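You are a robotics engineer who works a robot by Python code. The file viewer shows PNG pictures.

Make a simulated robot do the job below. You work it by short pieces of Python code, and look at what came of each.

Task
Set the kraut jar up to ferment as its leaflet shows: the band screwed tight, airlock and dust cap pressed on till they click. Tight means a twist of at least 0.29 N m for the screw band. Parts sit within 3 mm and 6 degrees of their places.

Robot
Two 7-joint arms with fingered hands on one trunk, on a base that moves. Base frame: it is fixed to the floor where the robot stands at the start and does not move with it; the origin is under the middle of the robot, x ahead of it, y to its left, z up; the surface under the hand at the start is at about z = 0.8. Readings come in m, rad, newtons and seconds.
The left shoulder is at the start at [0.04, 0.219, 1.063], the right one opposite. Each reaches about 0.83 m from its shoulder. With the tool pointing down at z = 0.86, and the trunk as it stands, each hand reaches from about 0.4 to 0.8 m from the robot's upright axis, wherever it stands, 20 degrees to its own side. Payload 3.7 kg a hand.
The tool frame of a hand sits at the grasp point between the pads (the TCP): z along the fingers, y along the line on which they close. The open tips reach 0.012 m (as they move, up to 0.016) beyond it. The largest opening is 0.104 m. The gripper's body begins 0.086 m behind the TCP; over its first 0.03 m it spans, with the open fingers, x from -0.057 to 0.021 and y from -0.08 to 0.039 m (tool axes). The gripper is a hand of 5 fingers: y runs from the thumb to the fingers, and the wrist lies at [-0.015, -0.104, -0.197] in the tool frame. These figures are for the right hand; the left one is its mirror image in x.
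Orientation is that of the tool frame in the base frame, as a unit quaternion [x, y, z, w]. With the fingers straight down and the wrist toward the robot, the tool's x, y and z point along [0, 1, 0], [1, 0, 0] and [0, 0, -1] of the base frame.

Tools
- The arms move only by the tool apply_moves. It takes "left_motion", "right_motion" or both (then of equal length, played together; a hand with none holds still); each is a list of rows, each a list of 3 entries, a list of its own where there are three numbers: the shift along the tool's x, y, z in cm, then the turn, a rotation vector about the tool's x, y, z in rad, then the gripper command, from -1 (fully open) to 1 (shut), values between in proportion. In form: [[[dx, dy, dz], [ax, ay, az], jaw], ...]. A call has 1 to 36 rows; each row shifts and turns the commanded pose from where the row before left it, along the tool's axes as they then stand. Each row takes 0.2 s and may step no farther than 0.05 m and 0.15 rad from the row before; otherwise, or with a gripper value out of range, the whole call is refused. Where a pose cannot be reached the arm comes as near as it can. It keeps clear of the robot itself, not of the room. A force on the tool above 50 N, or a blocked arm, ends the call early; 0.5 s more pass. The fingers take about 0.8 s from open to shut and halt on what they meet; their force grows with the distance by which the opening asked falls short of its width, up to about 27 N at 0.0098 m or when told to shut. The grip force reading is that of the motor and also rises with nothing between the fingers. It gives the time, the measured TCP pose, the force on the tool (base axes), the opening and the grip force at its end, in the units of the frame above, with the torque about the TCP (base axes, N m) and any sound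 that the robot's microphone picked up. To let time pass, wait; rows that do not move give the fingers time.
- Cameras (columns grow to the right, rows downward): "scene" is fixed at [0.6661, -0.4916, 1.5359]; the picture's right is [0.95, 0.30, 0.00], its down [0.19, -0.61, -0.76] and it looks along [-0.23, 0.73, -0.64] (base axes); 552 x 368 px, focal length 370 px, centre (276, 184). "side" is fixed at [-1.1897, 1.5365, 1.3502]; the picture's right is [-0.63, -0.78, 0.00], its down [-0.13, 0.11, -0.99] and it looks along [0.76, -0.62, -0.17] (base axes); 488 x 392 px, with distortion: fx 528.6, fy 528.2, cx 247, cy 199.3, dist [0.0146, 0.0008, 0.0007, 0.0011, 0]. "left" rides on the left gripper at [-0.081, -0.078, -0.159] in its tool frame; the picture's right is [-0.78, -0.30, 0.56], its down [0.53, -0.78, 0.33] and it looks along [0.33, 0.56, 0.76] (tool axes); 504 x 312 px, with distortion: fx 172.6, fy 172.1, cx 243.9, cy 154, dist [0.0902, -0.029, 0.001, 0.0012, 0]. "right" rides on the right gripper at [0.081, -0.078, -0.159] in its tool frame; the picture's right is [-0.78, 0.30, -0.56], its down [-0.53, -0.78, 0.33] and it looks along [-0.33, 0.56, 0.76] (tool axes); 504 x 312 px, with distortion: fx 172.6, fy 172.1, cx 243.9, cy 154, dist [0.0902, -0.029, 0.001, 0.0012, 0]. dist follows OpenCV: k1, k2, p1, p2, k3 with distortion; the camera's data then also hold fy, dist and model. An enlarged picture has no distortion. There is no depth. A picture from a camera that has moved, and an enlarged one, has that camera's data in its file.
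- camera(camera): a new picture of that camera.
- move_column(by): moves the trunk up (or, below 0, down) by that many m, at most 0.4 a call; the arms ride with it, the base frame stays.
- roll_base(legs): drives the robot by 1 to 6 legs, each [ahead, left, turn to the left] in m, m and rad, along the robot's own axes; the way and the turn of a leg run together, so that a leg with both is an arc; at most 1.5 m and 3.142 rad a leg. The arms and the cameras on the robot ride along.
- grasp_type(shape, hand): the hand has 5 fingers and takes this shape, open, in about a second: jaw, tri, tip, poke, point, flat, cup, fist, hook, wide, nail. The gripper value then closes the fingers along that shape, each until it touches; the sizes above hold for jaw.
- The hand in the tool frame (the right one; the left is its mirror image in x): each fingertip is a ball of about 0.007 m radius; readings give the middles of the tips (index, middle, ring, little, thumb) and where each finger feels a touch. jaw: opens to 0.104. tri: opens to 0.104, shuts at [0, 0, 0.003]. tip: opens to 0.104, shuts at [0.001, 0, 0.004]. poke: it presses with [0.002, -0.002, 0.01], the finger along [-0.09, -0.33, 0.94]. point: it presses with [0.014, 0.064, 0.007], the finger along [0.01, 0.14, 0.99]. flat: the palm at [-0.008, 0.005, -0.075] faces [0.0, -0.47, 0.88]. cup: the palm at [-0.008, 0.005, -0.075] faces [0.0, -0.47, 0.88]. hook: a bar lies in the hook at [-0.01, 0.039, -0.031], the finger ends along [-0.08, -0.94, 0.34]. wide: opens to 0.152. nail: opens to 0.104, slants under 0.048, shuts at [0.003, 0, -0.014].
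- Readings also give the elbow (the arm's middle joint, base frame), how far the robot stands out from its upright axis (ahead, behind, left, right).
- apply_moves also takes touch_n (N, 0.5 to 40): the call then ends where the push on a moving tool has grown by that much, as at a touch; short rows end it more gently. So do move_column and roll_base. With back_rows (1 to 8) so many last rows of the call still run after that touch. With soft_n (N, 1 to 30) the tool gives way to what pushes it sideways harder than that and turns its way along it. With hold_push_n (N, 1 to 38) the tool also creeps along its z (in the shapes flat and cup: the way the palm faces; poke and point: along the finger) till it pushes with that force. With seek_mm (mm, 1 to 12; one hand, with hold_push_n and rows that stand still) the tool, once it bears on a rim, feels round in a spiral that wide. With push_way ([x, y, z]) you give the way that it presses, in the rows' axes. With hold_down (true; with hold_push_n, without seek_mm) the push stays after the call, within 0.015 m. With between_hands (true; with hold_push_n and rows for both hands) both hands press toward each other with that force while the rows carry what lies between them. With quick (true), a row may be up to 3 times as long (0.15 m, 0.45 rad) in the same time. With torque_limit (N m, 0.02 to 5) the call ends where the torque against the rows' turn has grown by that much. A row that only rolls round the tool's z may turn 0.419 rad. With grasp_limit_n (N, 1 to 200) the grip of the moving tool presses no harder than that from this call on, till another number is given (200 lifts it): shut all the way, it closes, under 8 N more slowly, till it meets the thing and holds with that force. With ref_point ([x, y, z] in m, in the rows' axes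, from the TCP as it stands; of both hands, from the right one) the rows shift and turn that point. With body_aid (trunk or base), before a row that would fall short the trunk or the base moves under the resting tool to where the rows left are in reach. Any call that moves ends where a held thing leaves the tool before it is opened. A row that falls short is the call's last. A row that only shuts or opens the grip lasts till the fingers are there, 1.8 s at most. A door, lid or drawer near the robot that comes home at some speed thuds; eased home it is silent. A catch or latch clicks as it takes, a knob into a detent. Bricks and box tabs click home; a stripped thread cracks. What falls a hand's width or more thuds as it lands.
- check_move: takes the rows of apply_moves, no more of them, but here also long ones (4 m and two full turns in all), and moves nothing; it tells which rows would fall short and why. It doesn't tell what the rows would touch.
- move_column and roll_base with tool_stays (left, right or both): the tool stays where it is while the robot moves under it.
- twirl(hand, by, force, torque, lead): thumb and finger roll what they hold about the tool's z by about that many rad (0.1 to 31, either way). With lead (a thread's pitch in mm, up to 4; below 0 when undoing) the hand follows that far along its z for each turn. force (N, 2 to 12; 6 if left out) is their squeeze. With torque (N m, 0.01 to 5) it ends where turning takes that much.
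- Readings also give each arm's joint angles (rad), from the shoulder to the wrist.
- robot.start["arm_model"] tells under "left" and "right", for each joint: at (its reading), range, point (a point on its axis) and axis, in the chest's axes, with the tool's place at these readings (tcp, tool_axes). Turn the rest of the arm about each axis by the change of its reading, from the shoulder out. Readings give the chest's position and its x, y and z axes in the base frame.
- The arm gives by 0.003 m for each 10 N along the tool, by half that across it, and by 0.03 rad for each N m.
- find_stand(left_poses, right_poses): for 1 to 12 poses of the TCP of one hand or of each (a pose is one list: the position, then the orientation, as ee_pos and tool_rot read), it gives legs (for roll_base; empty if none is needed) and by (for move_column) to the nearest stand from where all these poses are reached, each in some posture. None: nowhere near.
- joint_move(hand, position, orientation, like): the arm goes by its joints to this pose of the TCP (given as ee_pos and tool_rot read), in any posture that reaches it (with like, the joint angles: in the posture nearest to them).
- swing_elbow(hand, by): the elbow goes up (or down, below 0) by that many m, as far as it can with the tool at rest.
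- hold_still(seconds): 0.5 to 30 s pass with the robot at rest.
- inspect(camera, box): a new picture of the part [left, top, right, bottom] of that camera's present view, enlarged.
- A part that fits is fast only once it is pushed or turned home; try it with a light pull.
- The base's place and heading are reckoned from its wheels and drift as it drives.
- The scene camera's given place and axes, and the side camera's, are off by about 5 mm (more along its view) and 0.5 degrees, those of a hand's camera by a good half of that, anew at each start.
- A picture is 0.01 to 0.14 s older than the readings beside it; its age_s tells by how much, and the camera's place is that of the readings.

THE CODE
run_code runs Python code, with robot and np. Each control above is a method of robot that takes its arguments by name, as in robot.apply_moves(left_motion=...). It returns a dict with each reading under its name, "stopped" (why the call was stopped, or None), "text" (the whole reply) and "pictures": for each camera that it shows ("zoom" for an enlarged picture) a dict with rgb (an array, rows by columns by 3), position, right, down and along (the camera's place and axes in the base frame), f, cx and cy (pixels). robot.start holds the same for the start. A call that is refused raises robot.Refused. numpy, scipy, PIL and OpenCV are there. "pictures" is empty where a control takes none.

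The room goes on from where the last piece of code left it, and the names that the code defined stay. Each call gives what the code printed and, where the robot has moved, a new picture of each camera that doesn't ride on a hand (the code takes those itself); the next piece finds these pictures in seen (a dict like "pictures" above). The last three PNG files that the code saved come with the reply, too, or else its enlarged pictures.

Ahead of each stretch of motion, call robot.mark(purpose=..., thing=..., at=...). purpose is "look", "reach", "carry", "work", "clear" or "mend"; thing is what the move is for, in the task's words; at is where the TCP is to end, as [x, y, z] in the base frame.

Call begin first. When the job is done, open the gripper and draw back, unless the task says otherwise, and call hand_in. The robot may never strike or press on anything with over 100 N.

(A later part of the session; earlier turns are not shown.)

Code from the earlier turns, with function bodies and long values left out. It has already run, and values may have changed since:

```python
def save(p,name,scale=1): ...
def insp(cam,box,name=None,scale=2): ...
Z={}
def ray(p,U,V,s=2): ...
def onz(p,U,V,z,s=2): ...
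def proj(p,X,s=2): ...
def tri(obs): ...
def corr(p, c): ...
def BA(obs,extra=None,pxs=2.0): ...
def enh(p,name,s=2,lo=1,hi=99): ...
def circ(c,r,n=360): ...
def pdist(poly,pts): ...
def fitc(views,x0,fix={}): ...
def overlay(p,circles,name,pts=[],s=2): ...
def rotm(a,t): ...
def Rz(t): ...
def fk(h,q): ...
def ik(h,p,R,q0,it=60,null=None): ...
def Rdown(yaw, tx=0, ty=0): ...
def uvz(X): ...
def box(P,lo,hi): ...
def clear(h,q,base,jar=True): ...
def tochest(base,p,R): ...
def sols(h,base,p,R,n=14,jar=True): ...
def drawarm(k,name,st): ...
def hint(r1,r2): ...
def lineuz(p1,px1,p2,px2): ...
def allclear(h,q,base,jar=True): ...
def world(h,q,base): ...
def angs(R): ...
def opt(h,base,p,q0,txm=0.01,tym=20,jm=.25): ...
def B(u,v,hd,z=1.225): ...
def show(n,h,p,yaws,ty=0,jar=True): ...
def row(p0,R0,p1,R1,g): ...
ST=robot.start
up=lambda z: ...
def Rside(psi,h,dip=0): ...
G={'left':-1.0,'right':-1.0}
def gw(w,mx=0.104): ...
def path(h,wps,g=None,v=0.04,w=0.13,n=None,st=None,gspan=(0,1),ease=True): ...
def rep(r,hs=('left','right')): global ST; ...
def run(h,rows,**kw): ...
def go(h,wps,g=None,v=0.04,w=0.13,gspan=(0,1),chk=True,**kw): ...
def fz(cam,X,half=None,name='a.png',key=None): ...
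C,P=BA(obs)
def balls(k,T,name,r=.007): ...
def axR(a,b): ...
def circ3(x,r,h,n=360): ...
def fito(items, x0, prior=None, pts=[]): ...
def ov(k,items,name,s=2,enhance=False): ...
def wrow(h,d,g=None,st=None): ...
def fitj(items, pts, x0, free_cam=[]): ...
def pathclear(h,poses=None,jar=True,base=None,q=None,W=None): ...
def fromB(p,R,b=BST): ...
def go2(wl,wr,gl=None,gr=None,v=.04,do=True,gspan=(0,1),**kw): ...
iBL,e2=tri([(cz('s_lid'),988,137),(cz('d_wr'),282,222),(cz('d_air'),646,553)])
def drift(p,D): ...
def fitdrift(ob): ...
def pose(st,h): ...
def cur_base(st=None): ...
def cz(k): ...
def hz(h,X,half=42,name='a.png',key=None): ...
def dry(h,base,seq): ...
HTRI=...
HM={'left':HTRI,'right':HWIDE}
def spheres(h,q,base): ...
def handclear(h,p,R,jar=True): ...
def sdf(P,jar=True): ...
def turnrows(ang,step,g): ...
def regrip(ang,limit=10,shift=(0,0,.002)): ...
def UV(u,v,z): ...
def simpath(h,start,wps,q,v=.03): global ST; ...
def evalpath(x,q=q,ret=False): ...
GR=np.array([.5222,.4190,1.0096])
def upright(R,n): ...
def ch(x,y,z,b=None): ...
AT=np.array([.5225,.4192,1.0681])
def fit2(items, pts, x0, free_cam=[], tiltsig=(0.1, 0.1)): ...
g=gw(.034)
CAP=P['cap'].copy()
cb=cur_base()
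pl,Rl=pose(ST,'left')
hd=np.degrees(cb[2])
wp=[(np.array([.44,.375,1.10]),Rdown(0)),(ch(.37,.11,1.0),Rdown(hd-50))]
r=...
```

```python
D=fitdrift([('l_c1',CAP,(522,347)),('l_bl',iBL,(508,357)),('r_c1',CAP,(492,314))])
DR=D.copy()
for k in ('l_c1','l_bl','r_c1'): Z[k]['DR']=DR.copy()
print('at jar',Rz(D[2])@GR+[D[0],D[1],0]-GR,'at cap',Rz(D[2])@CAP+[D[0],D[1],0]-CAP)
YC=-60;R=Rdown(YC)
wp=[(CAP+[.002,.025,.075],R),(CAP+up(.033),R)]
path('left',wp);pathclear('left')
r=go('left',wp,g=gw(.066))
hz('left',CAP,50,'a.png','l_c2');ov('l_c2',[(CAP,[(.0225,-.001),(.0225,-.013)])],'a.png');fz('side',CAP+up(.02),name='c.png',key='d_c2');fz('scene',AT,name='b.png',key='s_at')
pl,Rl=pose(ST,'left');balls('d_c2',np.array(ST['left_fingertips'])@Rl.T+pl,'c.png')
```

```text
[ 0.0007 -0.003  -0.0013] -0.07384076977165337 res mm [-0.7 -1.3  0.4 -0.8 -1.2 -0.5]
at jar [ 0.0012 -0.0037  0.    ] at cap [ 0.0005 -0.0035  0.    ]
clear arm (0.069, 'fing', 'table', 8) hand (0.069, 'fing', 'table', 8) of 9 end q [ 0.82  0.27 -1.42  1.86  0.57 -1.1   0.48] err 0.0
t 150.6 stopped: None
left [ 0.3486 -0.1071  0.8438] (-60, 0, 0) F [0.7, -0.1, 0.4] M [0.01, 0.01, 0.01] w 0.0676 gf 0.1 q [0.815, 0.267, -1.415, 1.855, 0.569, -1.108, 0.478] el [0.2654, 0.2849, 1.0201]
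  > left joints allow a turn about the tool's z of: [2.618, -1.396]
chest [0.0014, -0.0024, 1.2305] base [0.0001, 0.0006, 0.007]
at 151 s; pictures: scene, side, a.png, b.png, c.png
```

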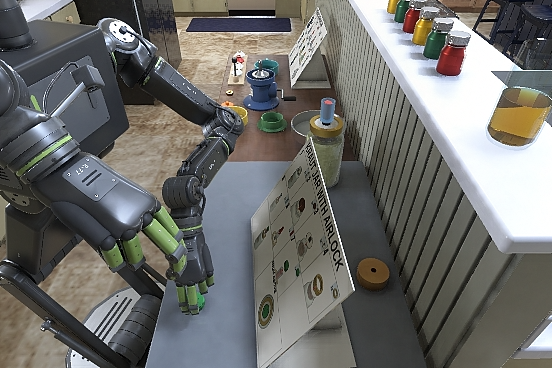

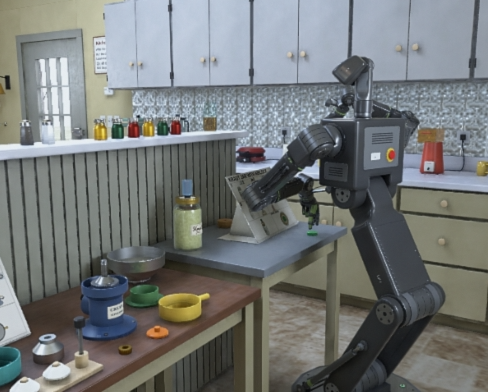

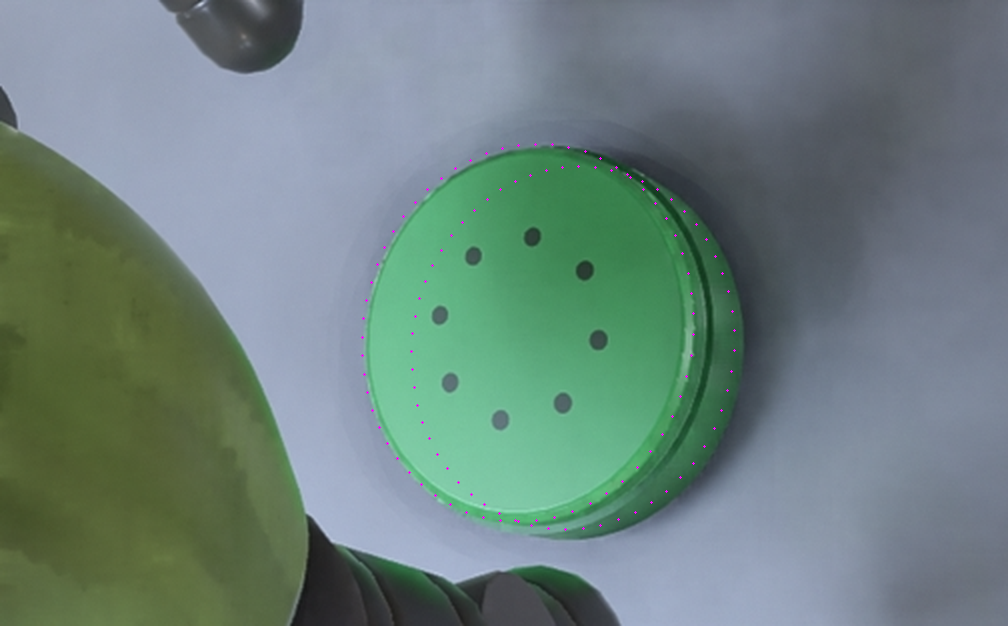

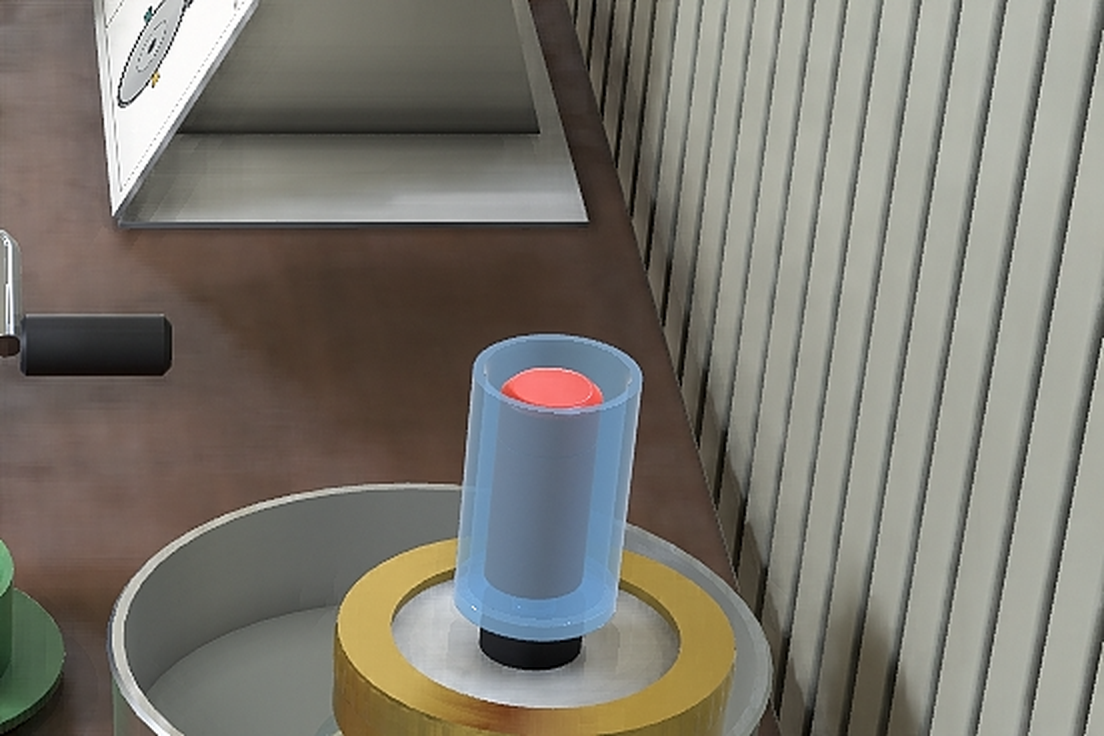

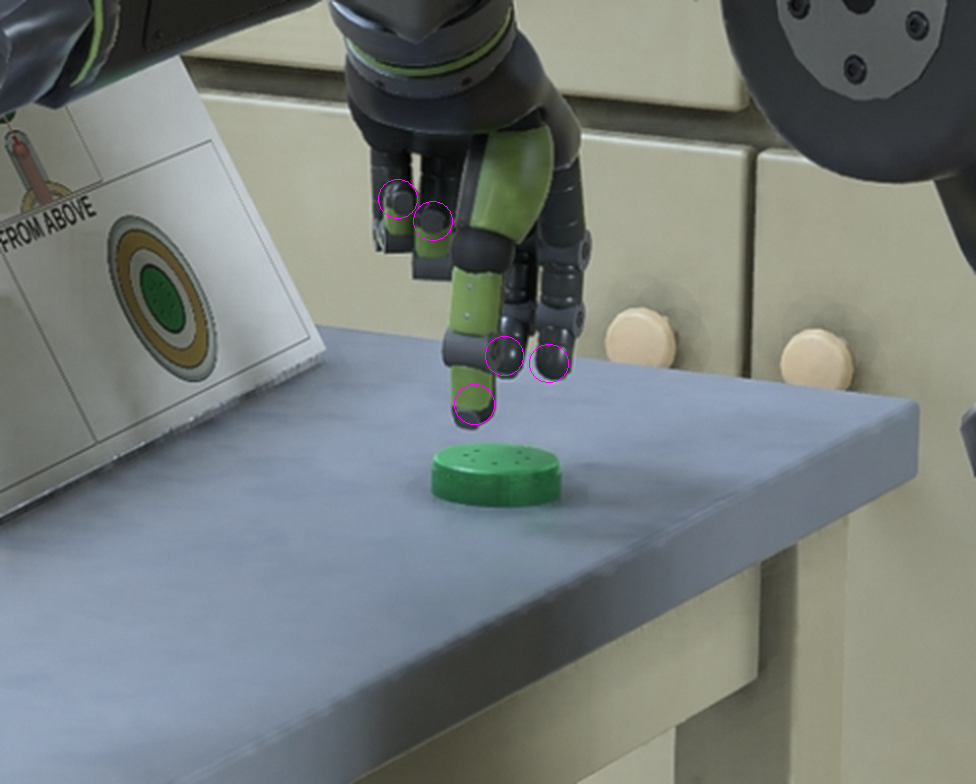

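```python
c=onz(cz('l_c2'),517.5,328,.8129);print(c)
R=Rdown(YC);pg=np.array([c[0],c[1],.8118])+R@[.0002,.0002,0]
rows=path('left',[(pg,R)],g=gw(.060),v=.012)
r=run('left',rows);print(r['left_fingertips'])
fz('side',CAP+up(.02),name='c.png',key='d_c3');hz('left',CAP,56,'a.png','l_c3')
```

```text
[ 0.3503 -0.1065  0.8129]
t 151.8 stopped: None
left [ 0.3523 -0.1076  0.8127] (-60, 0, 0) F [0.0, 0.3, 0.0] M [0.0, 0.01, -0.01] w 0.0605 gf 0.1 q [0.771, 0.265, -1.435, 1.778, 0.536, -1.028, 0.45] el [0.2556, 0.2833, 1.0107]
  > left joints allow a turn about the tool's z of: [2.443, -1.396]
chest [0.0014, -0.0023, 1.2305] base [0.0001, 0.0006, 0.007]
[[-0.0085, 0.037, 0.0041], [0.0091, 0.0377, 0.0046], [0.0244, -0.0067, -0.0548], [0.0369, -0.0083, -0.0623], [-0.0003, -0.0378, 0.0028]]
at 152 s; pictures: scene, side, c.png, a.png
```

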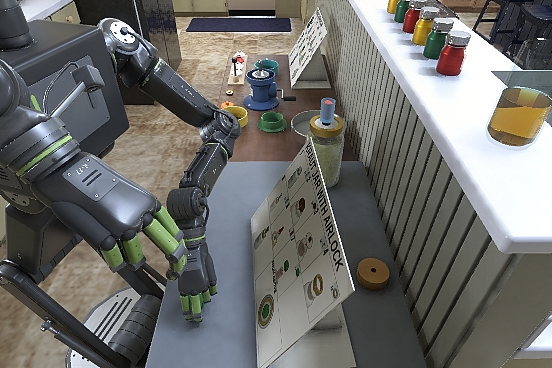

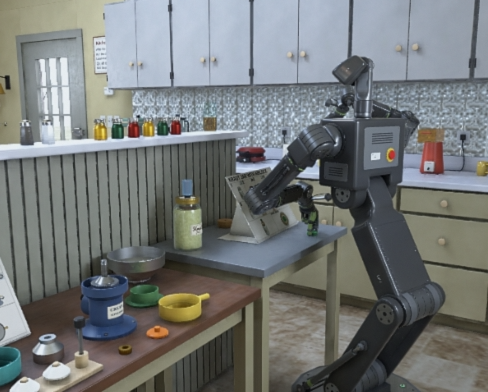

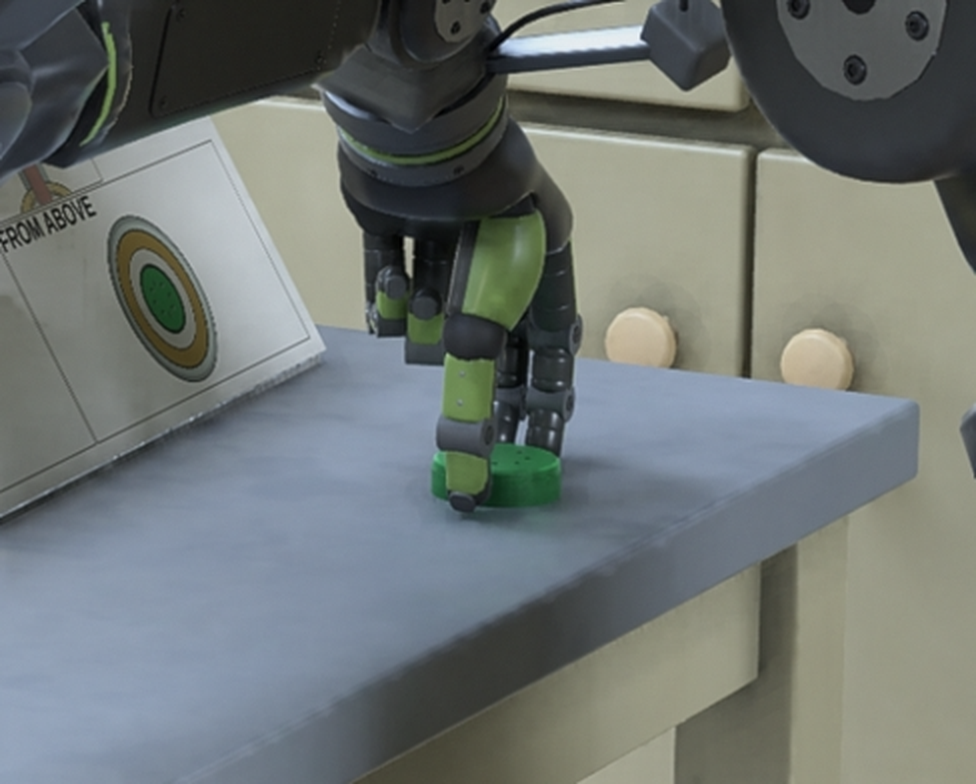

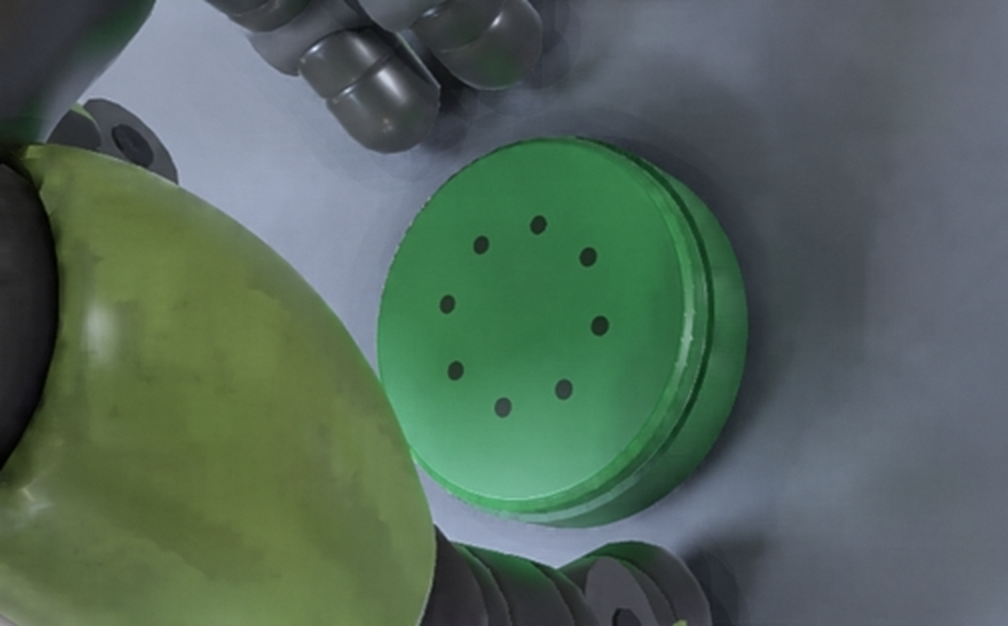

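```python
c=onz(cz('l_c3'),522,315,.8129);pl,Rl=pose(ST,'left');print(Rl.T@(c-pl))
d=c-pl;d[2]=-.0012;d[:2]*=.7
r=run('left',[wrow('left',d,gw(.054)),[[0,0,0],[0,0,0],1.0]],grasp_limit_n=12);print(r['left_fingertips'])
fz('side',CAP+up(.02),name='c.png',key='d_c4');hz('left',CAP,56,'a.png','l_c4')
```

```text
[-0.0027 -0.0015 -0.0002]
t 153.8 stopped: None
left [ 0.3498 -0.1064  0.8114] (-60, 0, 0) F [-0.6, 0.3, 1.9] M [0.04, 0.02, -0.01] w 0.0394 gf 12.6 q [0.768, 0.265, -1.436, 1.78, 0.531, -1.028, 0.454] el [0.2541, 0.2852, 1.0082]
  > left_touch: [[-0.0089, 0.0219, 0.0043], [0.0066, 0.0223, 0.0042], -, -, [-0.0013, -0.0241, 0.0042]]
  > left joints allow a turn about the tool's z of: [2.443, -1.396]
chest [0.0011, -0.0022, 1.2305] base [0.0001, 0.0006, 0.007]
[[-0.0093, 0.0262, 0.0044], [0.0086, 0.0259, 0.0034], [0.0254, -0.0067, -0.0623], [0.0361, -0.0072, -0.0682], [0.0, -0.0278, 0.0031]]
at 154 s; pictures: scene, side, c.png, a.png
```

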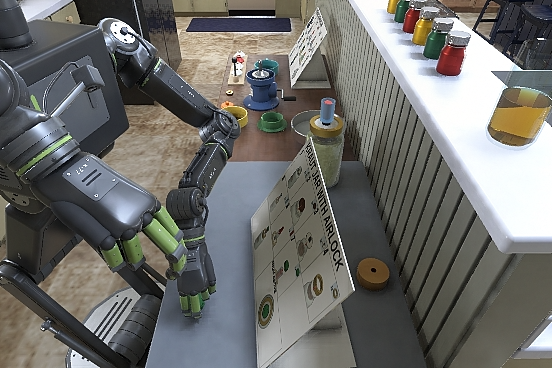

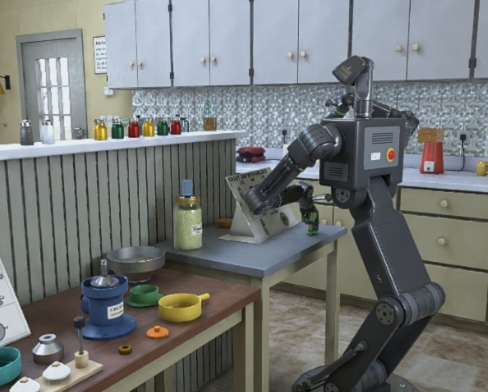

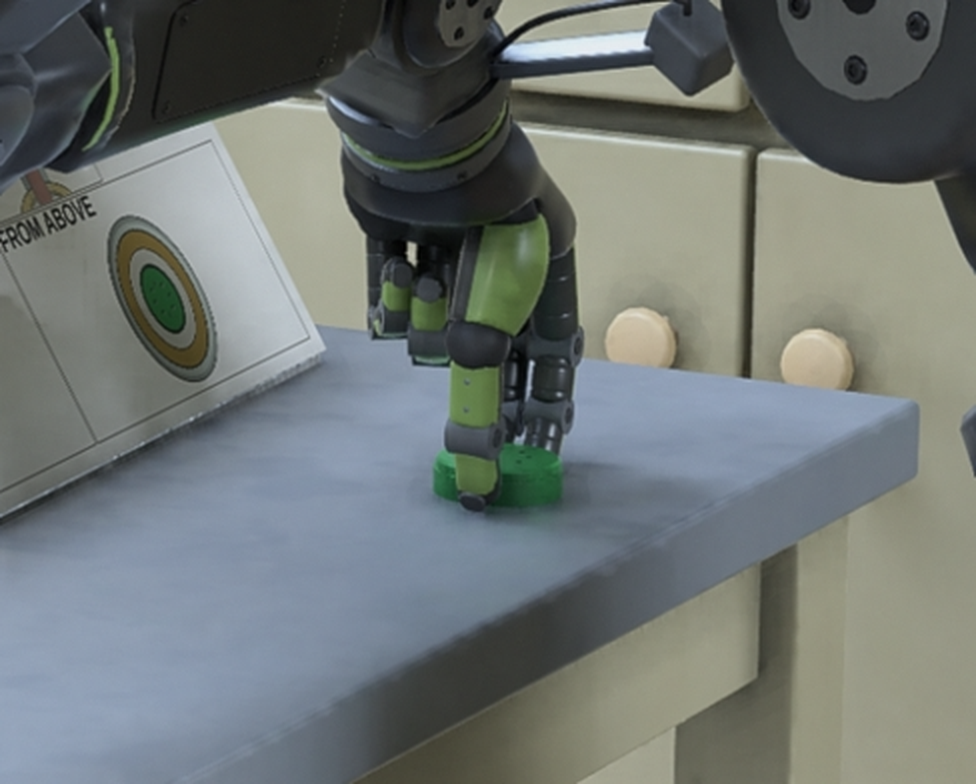

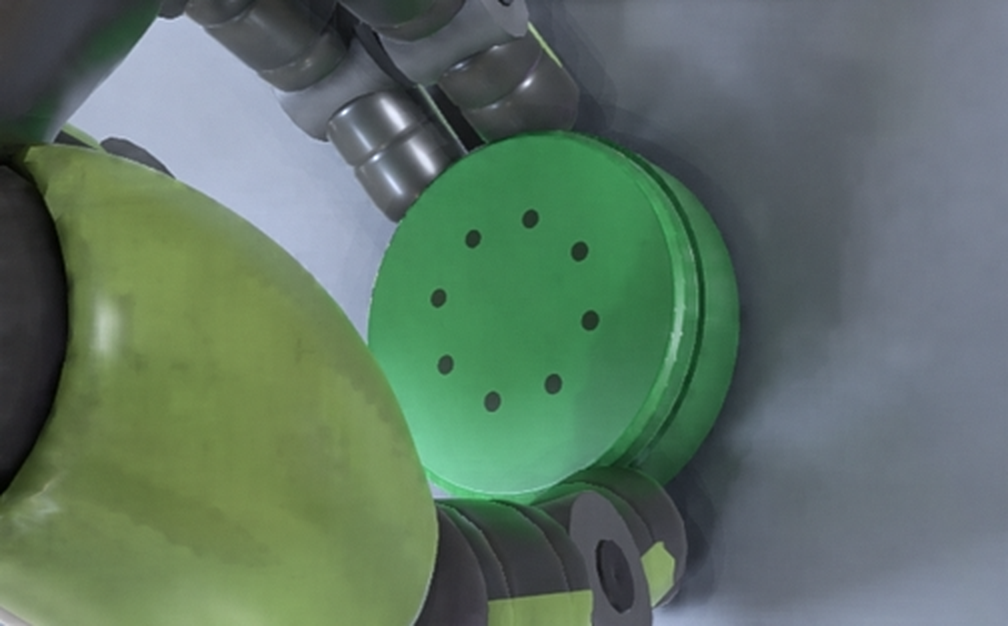

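```python
pl,Rl=pose(ST,'left');ct=Rl.T@(onz(cz('l_c4'),513,310,.8129)-pl);print(ct)
AT,e=tri([(cz('s_at'),557,373),(cz('d_r10'),493,398)]);print(AT,e)
R=Rdown(0);ph=np.array([AT[0],AT[1],1.0875])-R@[ct[0],ct[1],0]
wp=[(pl+[0,.004,.04],Rl),(np.array([.36,.12,.975]),Rdown(-56)),(np.array([.42,.32,1.085]),Rdown(-30)),(ph+[-.03,-.02,.014],Rdown(-6)),(ph,R)]
path('left',wp,v=.038);pathclear('left')
robot.mark(purpose='carry',thing='dust cap',at=[float(AT[0]),float(AT[1]),1.07])
r=go('left',wp,v=.038)
hz('left',AT+up(.005),56,'a.png','l_c5');fz('scene',AT,name='b.png',key='s_c5');fz('side',AT,name='c.png',key='d_c5')
```

```text
[-0.0004  0.0015 -0.0015]
[0.5219 0.4196 1.0678] [np.float64(0.0), np.float64(0.0)]
clear arm (0.056, 'fing', 'table', 0) hand (0.056, 'fing', 'table', 0) of 20 end q [ 1.18  1.27 -0.91  1.67  1.27 -1.25  0.34] err 0.0
t 158.9 stopped: None
left [0.5159 0.421  1.087 ] (0, 0, 0) F [0.2, -0.7, 1.2] M [0.03, -0.01, -0.01] w 0.0389 gf 12.4 q [1.15, 1.283, -0.885, 1.702, 1.253, -1.251, 0.372] el [0.1383, 0.5176, 1.2037]
  > left_touch: [[-0.0083, 0.0226, 0.0042], [0.0073, 0.0217, 0.0041], -, -, [-0.0014, -0.0226, 0.0027]]
  > left joints allow a turn about the tool's z of: [1.745, -2.793]
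chest [0.002, -0.0001, 1.2336] base [0.0001, 0.0006, 0.007]
at 159 s; pictures: scene, side, a.png, b.png, c.png
```

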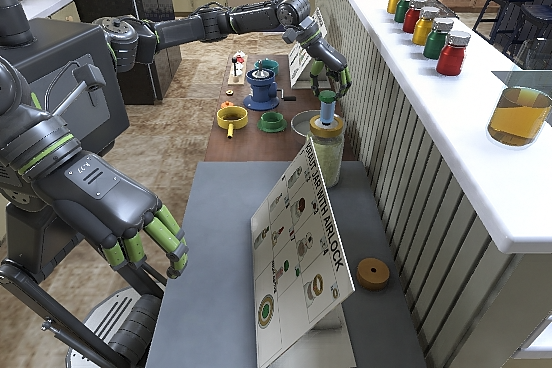

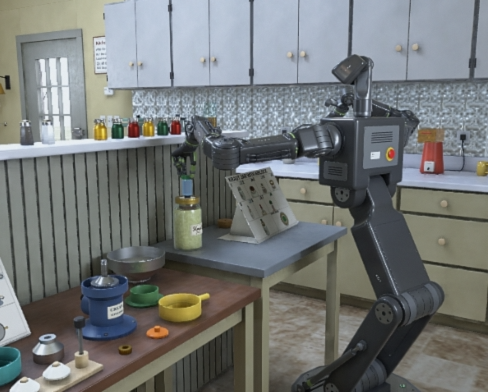

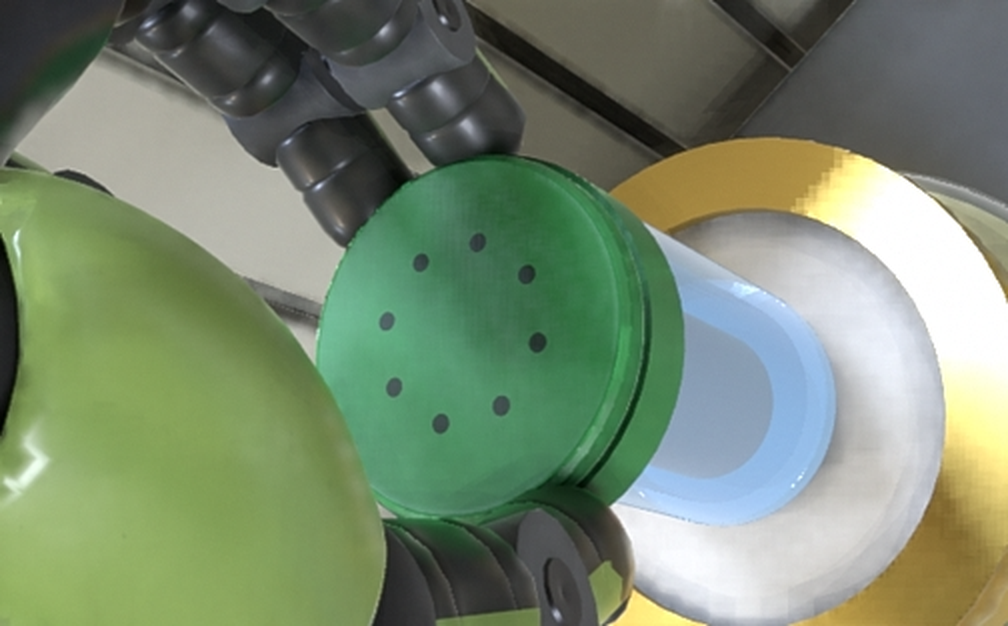

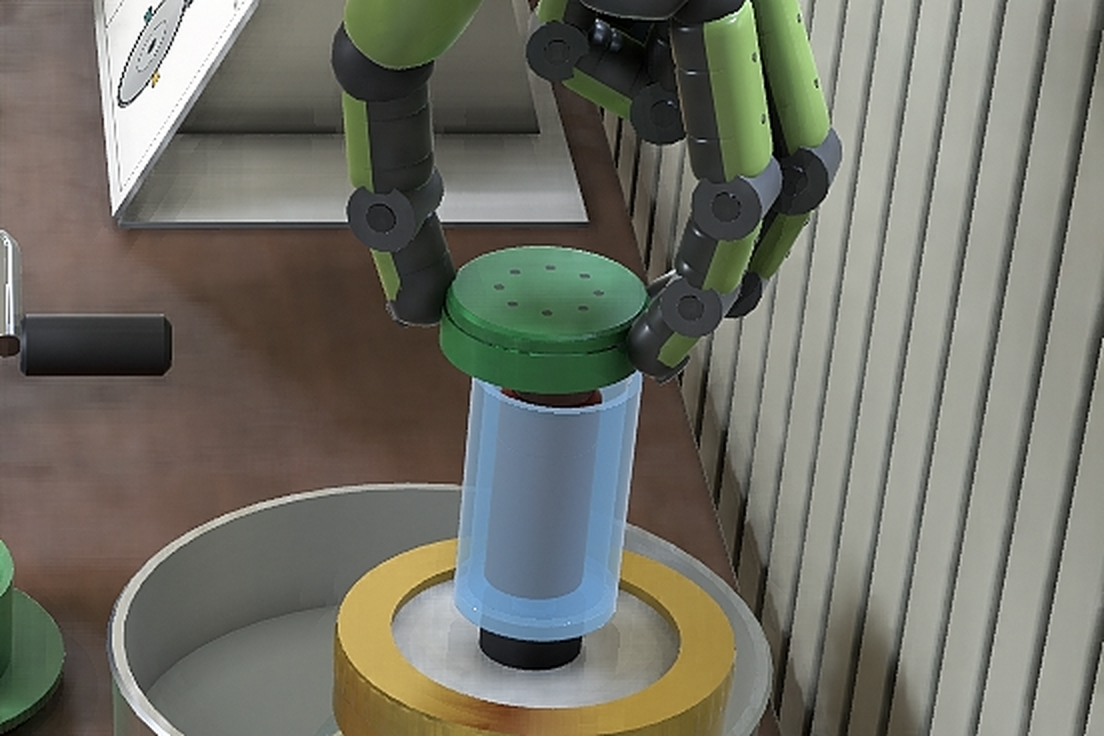

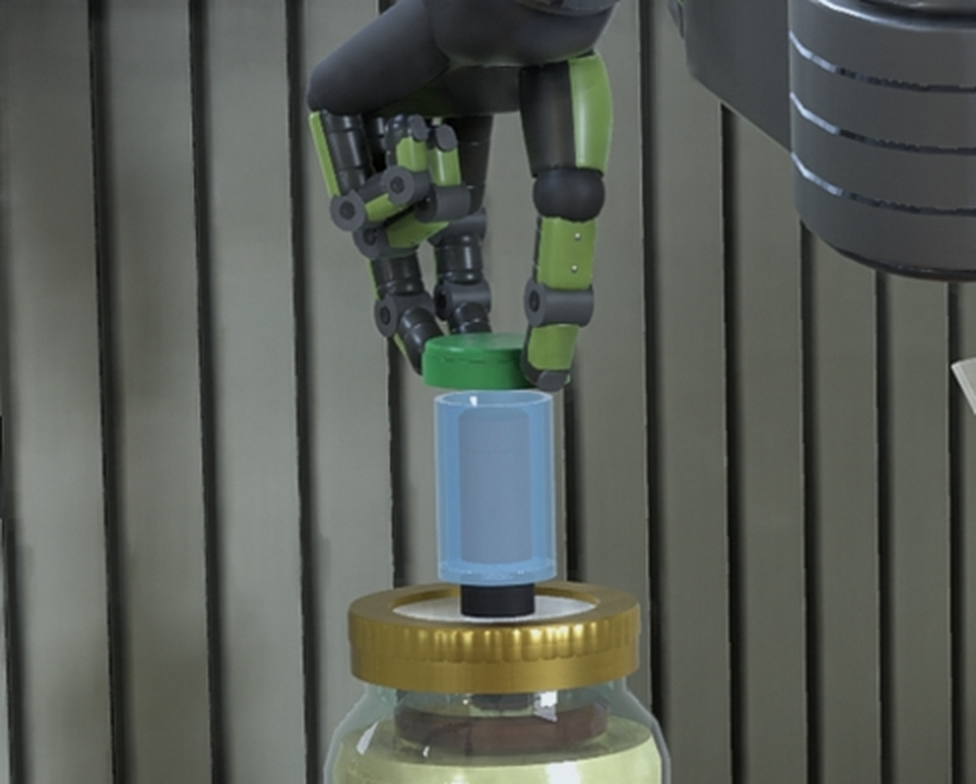

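```python
hr=fitc([('l_c2',[(532,237),(585,270),(598,340),(563,403),(500,420),(450,382),(440,315),(473,256)])],[.35,-.1065,.8129,.011],{2:.8129});print(hr);rh=hr[0][3]
xa,xc=fit2([(0,'d_c5',.019,0,[(433,399),(553,397)]),(0,'d_c5',.019,-.0585,[(438,576),(557,574),(497,586)]),(0,'s_c5',.019,0,[(560,413),(641,380)]),(0,'s_c5',.019,-.0585,[(453,597),(617,608),(540,641)]),(0,'l_c5',.019,-.0585,[(836,405),(735,525)]),
 (1,'l_c5',rh,0,[(477,242),(527,274),(537,342),(501,405),(441,423),(394,387),(387,321),(421,262)]),(1,'s_c5',rh,0,[(550,268),(584,276),(598,293),(583,308),(547,313),(513,304),(499,287),(515,272)]),(1,'d_c5',.0235,-.013,[(422,381),(490,390)])],
 [],np.r_[AT,0,0,AT+up(.02),0,0],['l_c5'],(.01,.1))
print('offset',(xc[:3]-xa[:3])*1000)
```

```text
(array([ 0.3504, -0.1066,  0.8129,  0.011 ]), np.float64(0.27))
0 [0.5218 0.4195 1.0681] normal [-0.0028  0.0011  1.    ]
1 [0.5179 0.4207 1.087 ] normal [-0.0008 -0.011   0.9999]
cam [ 0.895   0.6828 -0.4201] res [ 1.2  0.4  0.3  1.2 -0.1  1.1 -0.5  0.2  0.5 -1.  -0.2 -0.1  0.3  0.6 -0.2  0.2  0.5  0.4 -0.2  0.1 -0.4  0.1  0.1 -0.   0.1 -0.4  0.   0.   0.3
 -0.1  0.6  0.5 -0.3 -0.1 -0.3  0.1 -0. ]
offset [-3.9211  1.2805 18.8393]
at 159 s; pictures: none, as the robot has not moved
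```

```python
r=run('left',[wrow('left',[.0035,-.0018,-.001]),wrow('left',[.0005,-.0002,-.0025])])
hz('left',AT+up(.005),56,'a.png','l_c6');fz('scene',AT,name='b.png',key='s_c6');fz('side',AT,name='c.png',key='d_c6')
```

```text
t 159.7 stopped: None
left [0.5224 0.4204 1.0847] (0, 0, 0) F [-0.6, -0.4, 0.5] M [-0.01, 0.01, -0.03] w 0.0389 gf 12.1 q [1.152, 1.265, -0.888, 1.689, 1.243, -1.251, 0.372] el [0.1427, 0.5162, 1.2011]
  > left_touch: [[-0.0082, 0.0222, 0.0045], [0.0067, 0.0217, 0.0045], -, -, [-0.0009, -0.0228, 0.0034]]
  > left joints allow a turn about the tool's z of: [1.745, -2.793]
chest [0.0021, -0.0001, 1.2336] base [0.0001, 0.0006, 0.007]
at 160 s; pictures: scene, side, a.png, b.png, c.png
```

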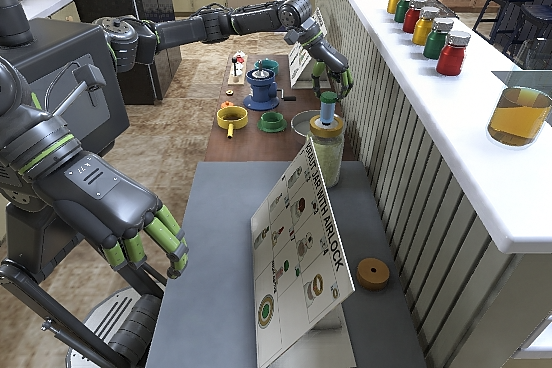

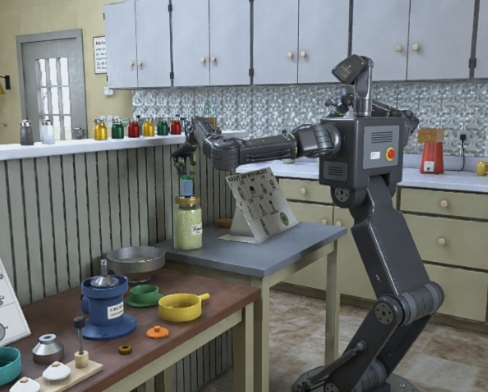

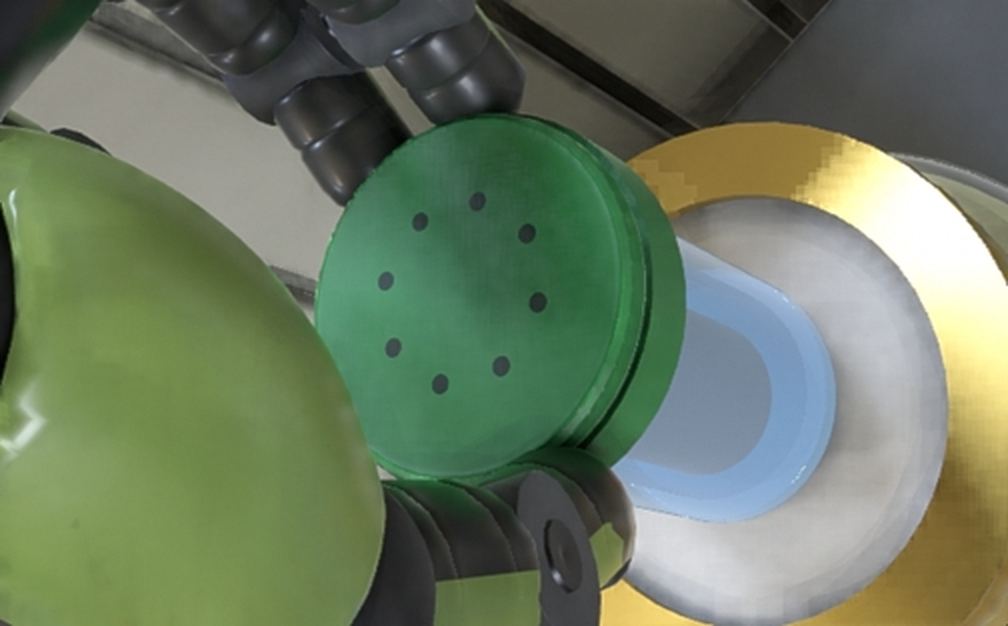

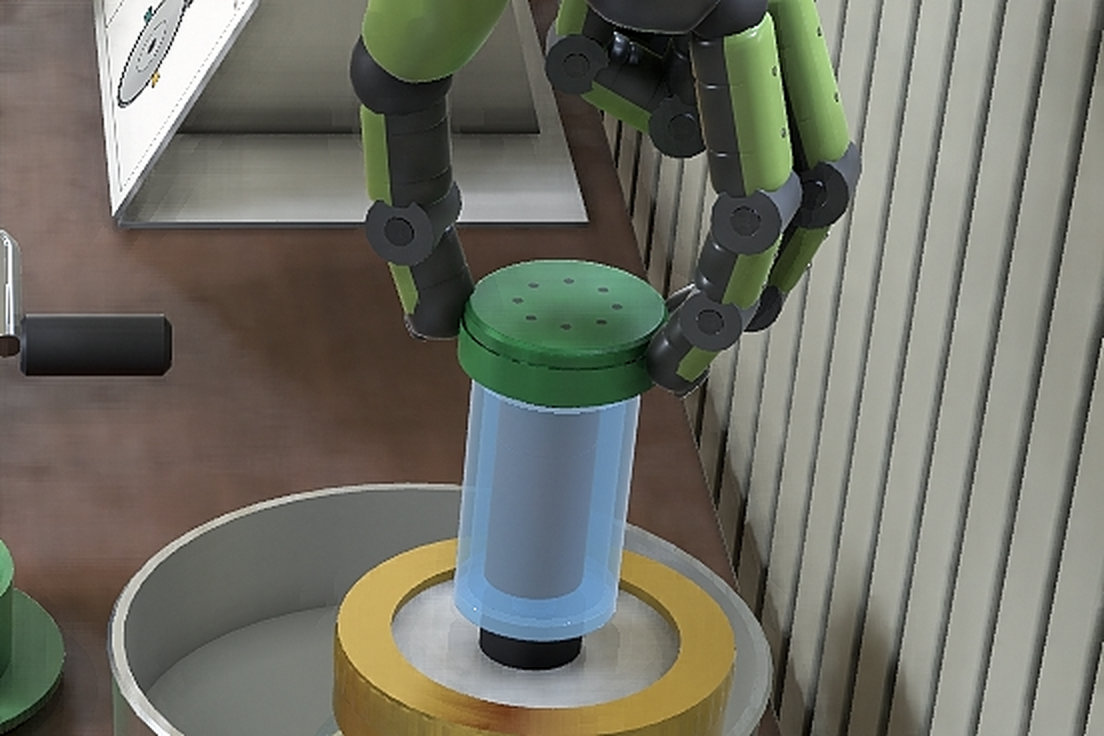

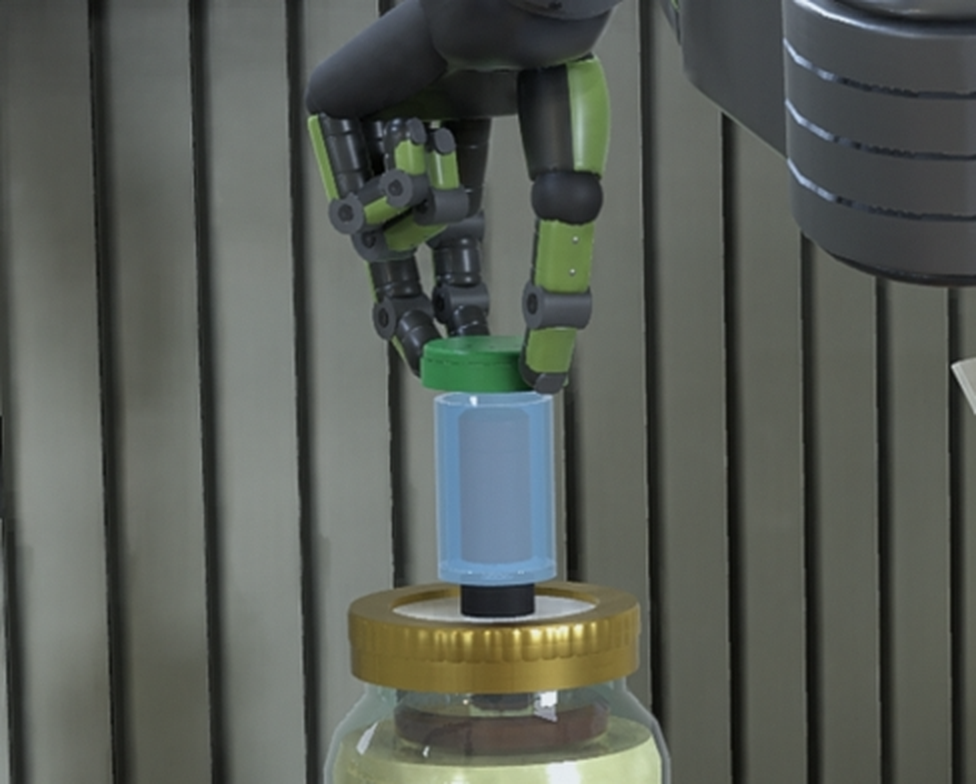

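```python
xa,xc=fit2([(0,'d_c6',.019,0,[(433,399),(553,397)]),(0,'d_c6',.019,-.0585,[(438,576),(557,574),(497,586)]),(0,'s_c6',.019,0,[(560,413)]),(0,'s_c5',.019,0,[(641,380)]),(0,'s_c6',.019,-.0585,[(453,597),(617,608),(540,641)]),(0,'l_c6',.019,-.0585,[(836,400),(725,521)]),
 (1,'l_c6',rh,0,[(477,201),(527,233),(538,302),(501,366),(440,384),(393,347),(386,281),(420,222)]),(1,'s_c6',rh,0,[(569,281),(603,290),(617,307),(602,322),(566,327),(532,317),(518,300),(534,285)]),(1,'d_c6',.0235,-.013,[(420,384),(488,393)])],
 [],np.r_[AT,0,0,AT+up(.02),0,0],['l_c6'],(.01,.1))
o=xc[:3]-xa[:3];print('offset',o*1000)
robot.mark(purpose='work',thing='dust cap',at=[float(AT[0]),float(AT[1]),1.07])
p0,_=pose(ST,'left')
rows=[wrow('left',[-o[0]*.5,-o[1]*.5-.0005,-.003])]+[wrow('left',[0,0,-.0025])]*7
r=run('left',rows,touch_n=4);print(pose(ST,'left')[0]-p0)
hz('left',AT+up(.0),56,'a.png','l_c7');fz('scene',AT,name='b.png',key='s_c7');fz('side',AT,name='c.png',key='d_c7')
```

```text
0 [0.5219 0.4195 1.0682] normal [-0.004   0.0009  1.    ]
1 [0.5227 0.4186 1.0854] normal [-0.0021 -0.0135  0.9999]
cam [ 0.0055 -0.0389 -0.0337] res [ 1.2  0.5 -0.   1.4 -0.   1.2 -0.6  0.6  0.1 -1.  -0.7 -0.6  0.8  0.6  0.4  0.4  0.9  0.5  0.   0.   0.  -0.3  0.5  0.3  0.2 -1.4 -0.5  0.2 -0.
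  0.3  0.  -0.  -0.  -0.1 -0.4  0.1 -0. ]
offset [ 0.8389 -0.8871 17.2656]
t 161.7 stopped: stopped in row 7 (left hand): the force on the tool changed by as much as was asked; the commanded pose now lies on the row's line, as far along as the tool got
left [0.5213 0.4201 1.0729] (0, 0, 0) F [0.0, 1.2, 1.9] M [-0.01, -0.02, 0.01] w 0.0394 gf 12.3 q [1.121, 1.272, -0.894, 1.695, 1.232, -1.216, 0.379] el [0.141, 0.5178, 1.1977]
  > left_touch: [[-0.008, 0.022, 0.0035], [0.0069, 0.0219, 0.0038], -, -, [0.0002, -0.0232, 0.0028]]
  > left joints allow a turn about the tool's z of: [1.745, -2.793]
  > stopped in row 7 (left hand): the force on the tool changed by as much as was asked; the commanded pose now lies on the row's line, as far along as the tool got
chest [0.0018, -0.0002, 1.2335] base [0.0001, 0.0006, 0.007]
[-0.0011 -0.0003 -0.0118]
at 162 s; pictures: scene, side, a.png, b.png, c.png
```

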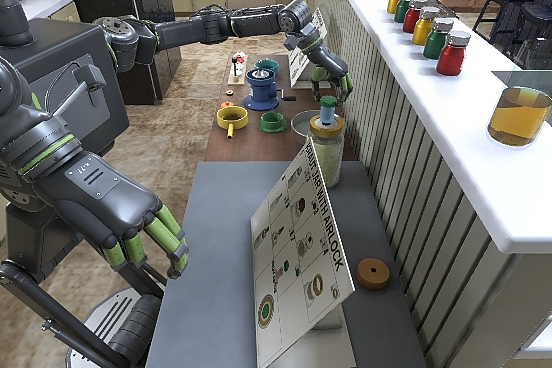

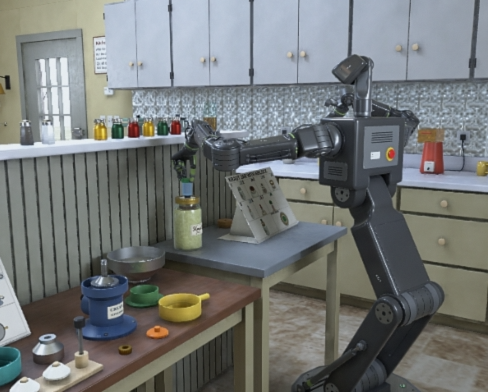

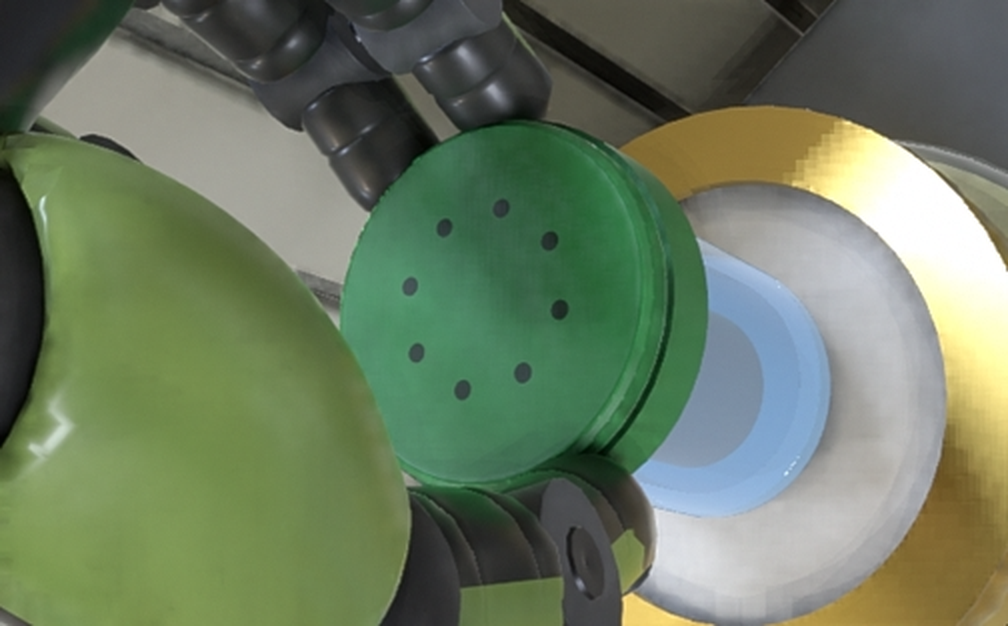

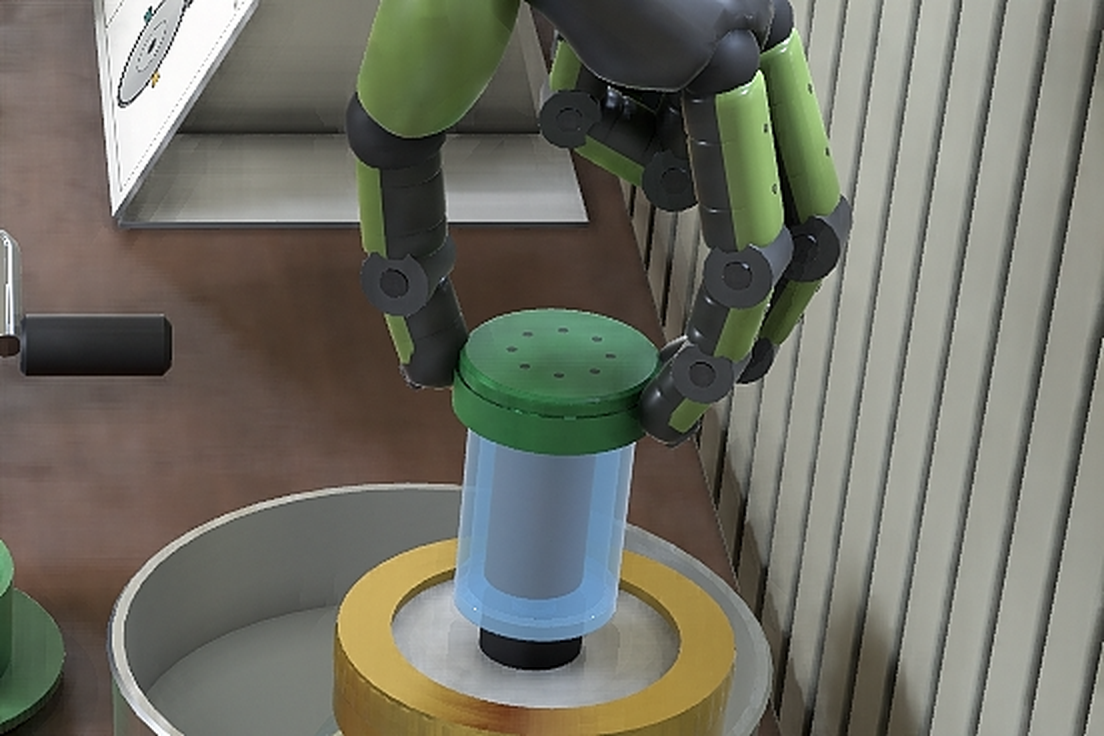

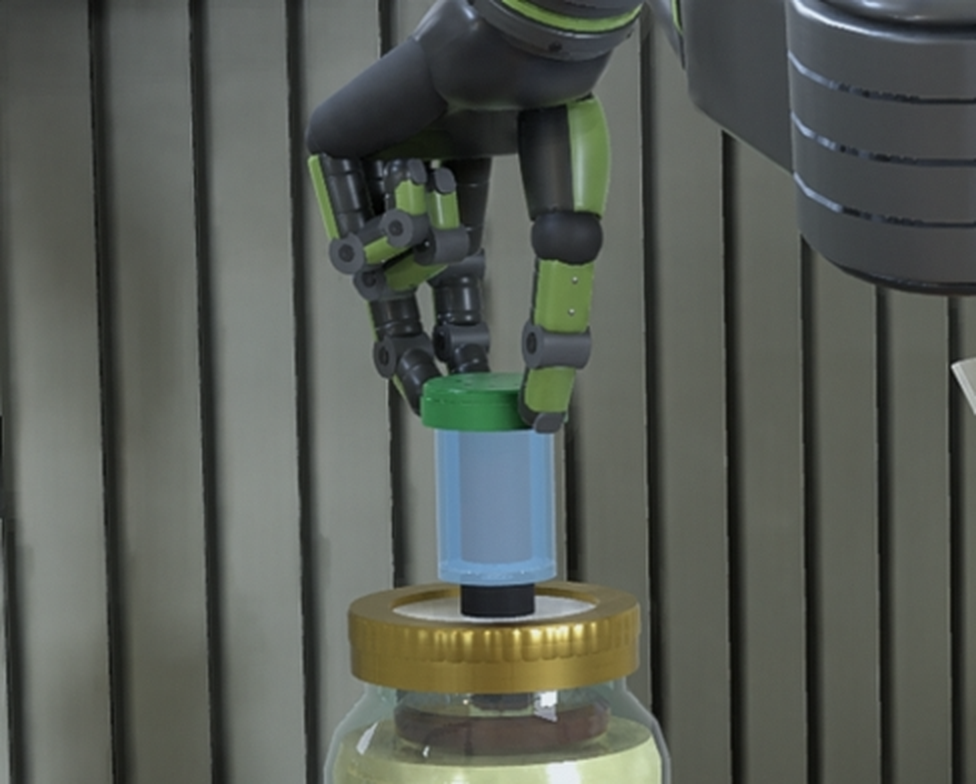

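```python
import inspect as _i
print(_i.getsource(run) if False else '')
print(pose(ST,'left'), G)
r=run('left',[[[0,0,0],[0,0,0],1.0]]*8,hold_push_n=15,grasp_limit_n=27)
print(ST['text'][:1500])
```

```text
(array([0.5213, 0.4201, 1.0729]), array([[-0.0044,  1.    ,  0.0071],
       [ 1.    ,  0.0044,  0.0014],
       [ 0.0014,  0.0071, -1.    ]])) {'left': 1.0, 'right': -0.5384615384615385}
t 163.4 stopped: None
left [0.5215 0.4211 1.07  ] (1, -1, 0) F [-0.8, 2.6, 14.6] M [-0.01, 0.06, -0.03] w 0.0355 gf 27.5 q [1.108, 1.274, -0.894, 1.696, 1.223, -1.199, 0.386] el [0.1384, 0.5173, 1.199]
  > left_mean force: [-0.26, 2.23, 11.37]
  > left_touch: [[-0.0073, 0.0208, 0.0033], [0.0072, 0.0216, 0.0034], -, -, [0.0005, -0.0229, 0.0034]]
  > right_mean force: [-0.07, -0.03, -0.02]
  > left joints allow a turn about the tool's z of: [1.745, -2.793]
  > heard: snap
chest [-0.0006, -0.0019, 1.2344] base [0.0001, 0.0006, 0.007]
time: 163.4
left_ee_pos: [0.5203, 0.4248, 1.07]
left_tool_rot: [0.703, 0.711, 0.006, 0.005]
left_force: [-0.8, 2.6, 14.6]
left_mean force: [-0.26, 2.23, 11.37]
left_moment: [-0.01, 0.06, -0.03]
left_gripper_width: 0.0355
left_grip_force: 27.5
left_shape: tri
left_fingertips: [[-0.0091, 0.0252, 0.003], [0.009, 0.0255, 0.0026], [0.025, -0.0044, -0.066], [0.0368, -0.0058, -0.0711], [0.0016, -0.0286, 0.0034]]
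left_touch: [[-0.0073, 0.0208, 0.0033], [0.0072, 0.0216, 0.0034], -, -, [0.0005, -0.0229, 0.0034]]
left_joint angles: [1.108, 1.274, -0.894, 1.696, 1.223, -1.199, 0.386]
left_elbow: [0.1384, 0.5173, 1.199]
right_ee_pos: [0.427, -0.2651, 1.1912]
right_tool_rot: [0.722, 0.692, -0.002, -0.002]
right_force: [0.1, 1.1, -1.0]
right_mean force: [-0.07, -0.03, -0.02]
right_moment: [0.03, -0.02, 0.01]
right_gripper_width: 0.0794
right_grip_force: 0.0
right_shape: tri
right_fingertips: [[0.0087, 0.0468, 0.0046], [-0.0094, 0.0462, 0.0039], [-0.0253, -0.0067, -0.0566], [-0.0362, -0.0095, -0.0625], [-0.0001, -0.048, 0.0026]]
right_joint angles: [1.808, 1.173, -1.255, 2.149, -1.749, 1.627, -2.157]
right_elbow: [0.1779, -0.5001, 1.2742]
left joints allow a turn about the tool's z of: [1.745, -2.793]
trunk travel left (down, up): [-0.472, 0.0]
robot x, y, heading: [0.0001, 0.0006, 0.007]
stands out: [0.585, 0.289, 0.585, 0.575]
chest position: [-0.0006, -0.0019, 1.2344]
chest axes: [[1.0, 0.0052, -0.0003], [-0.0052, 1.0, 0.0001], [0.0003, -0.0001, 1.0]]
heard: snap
at 163 s; pictures: scene, side
```

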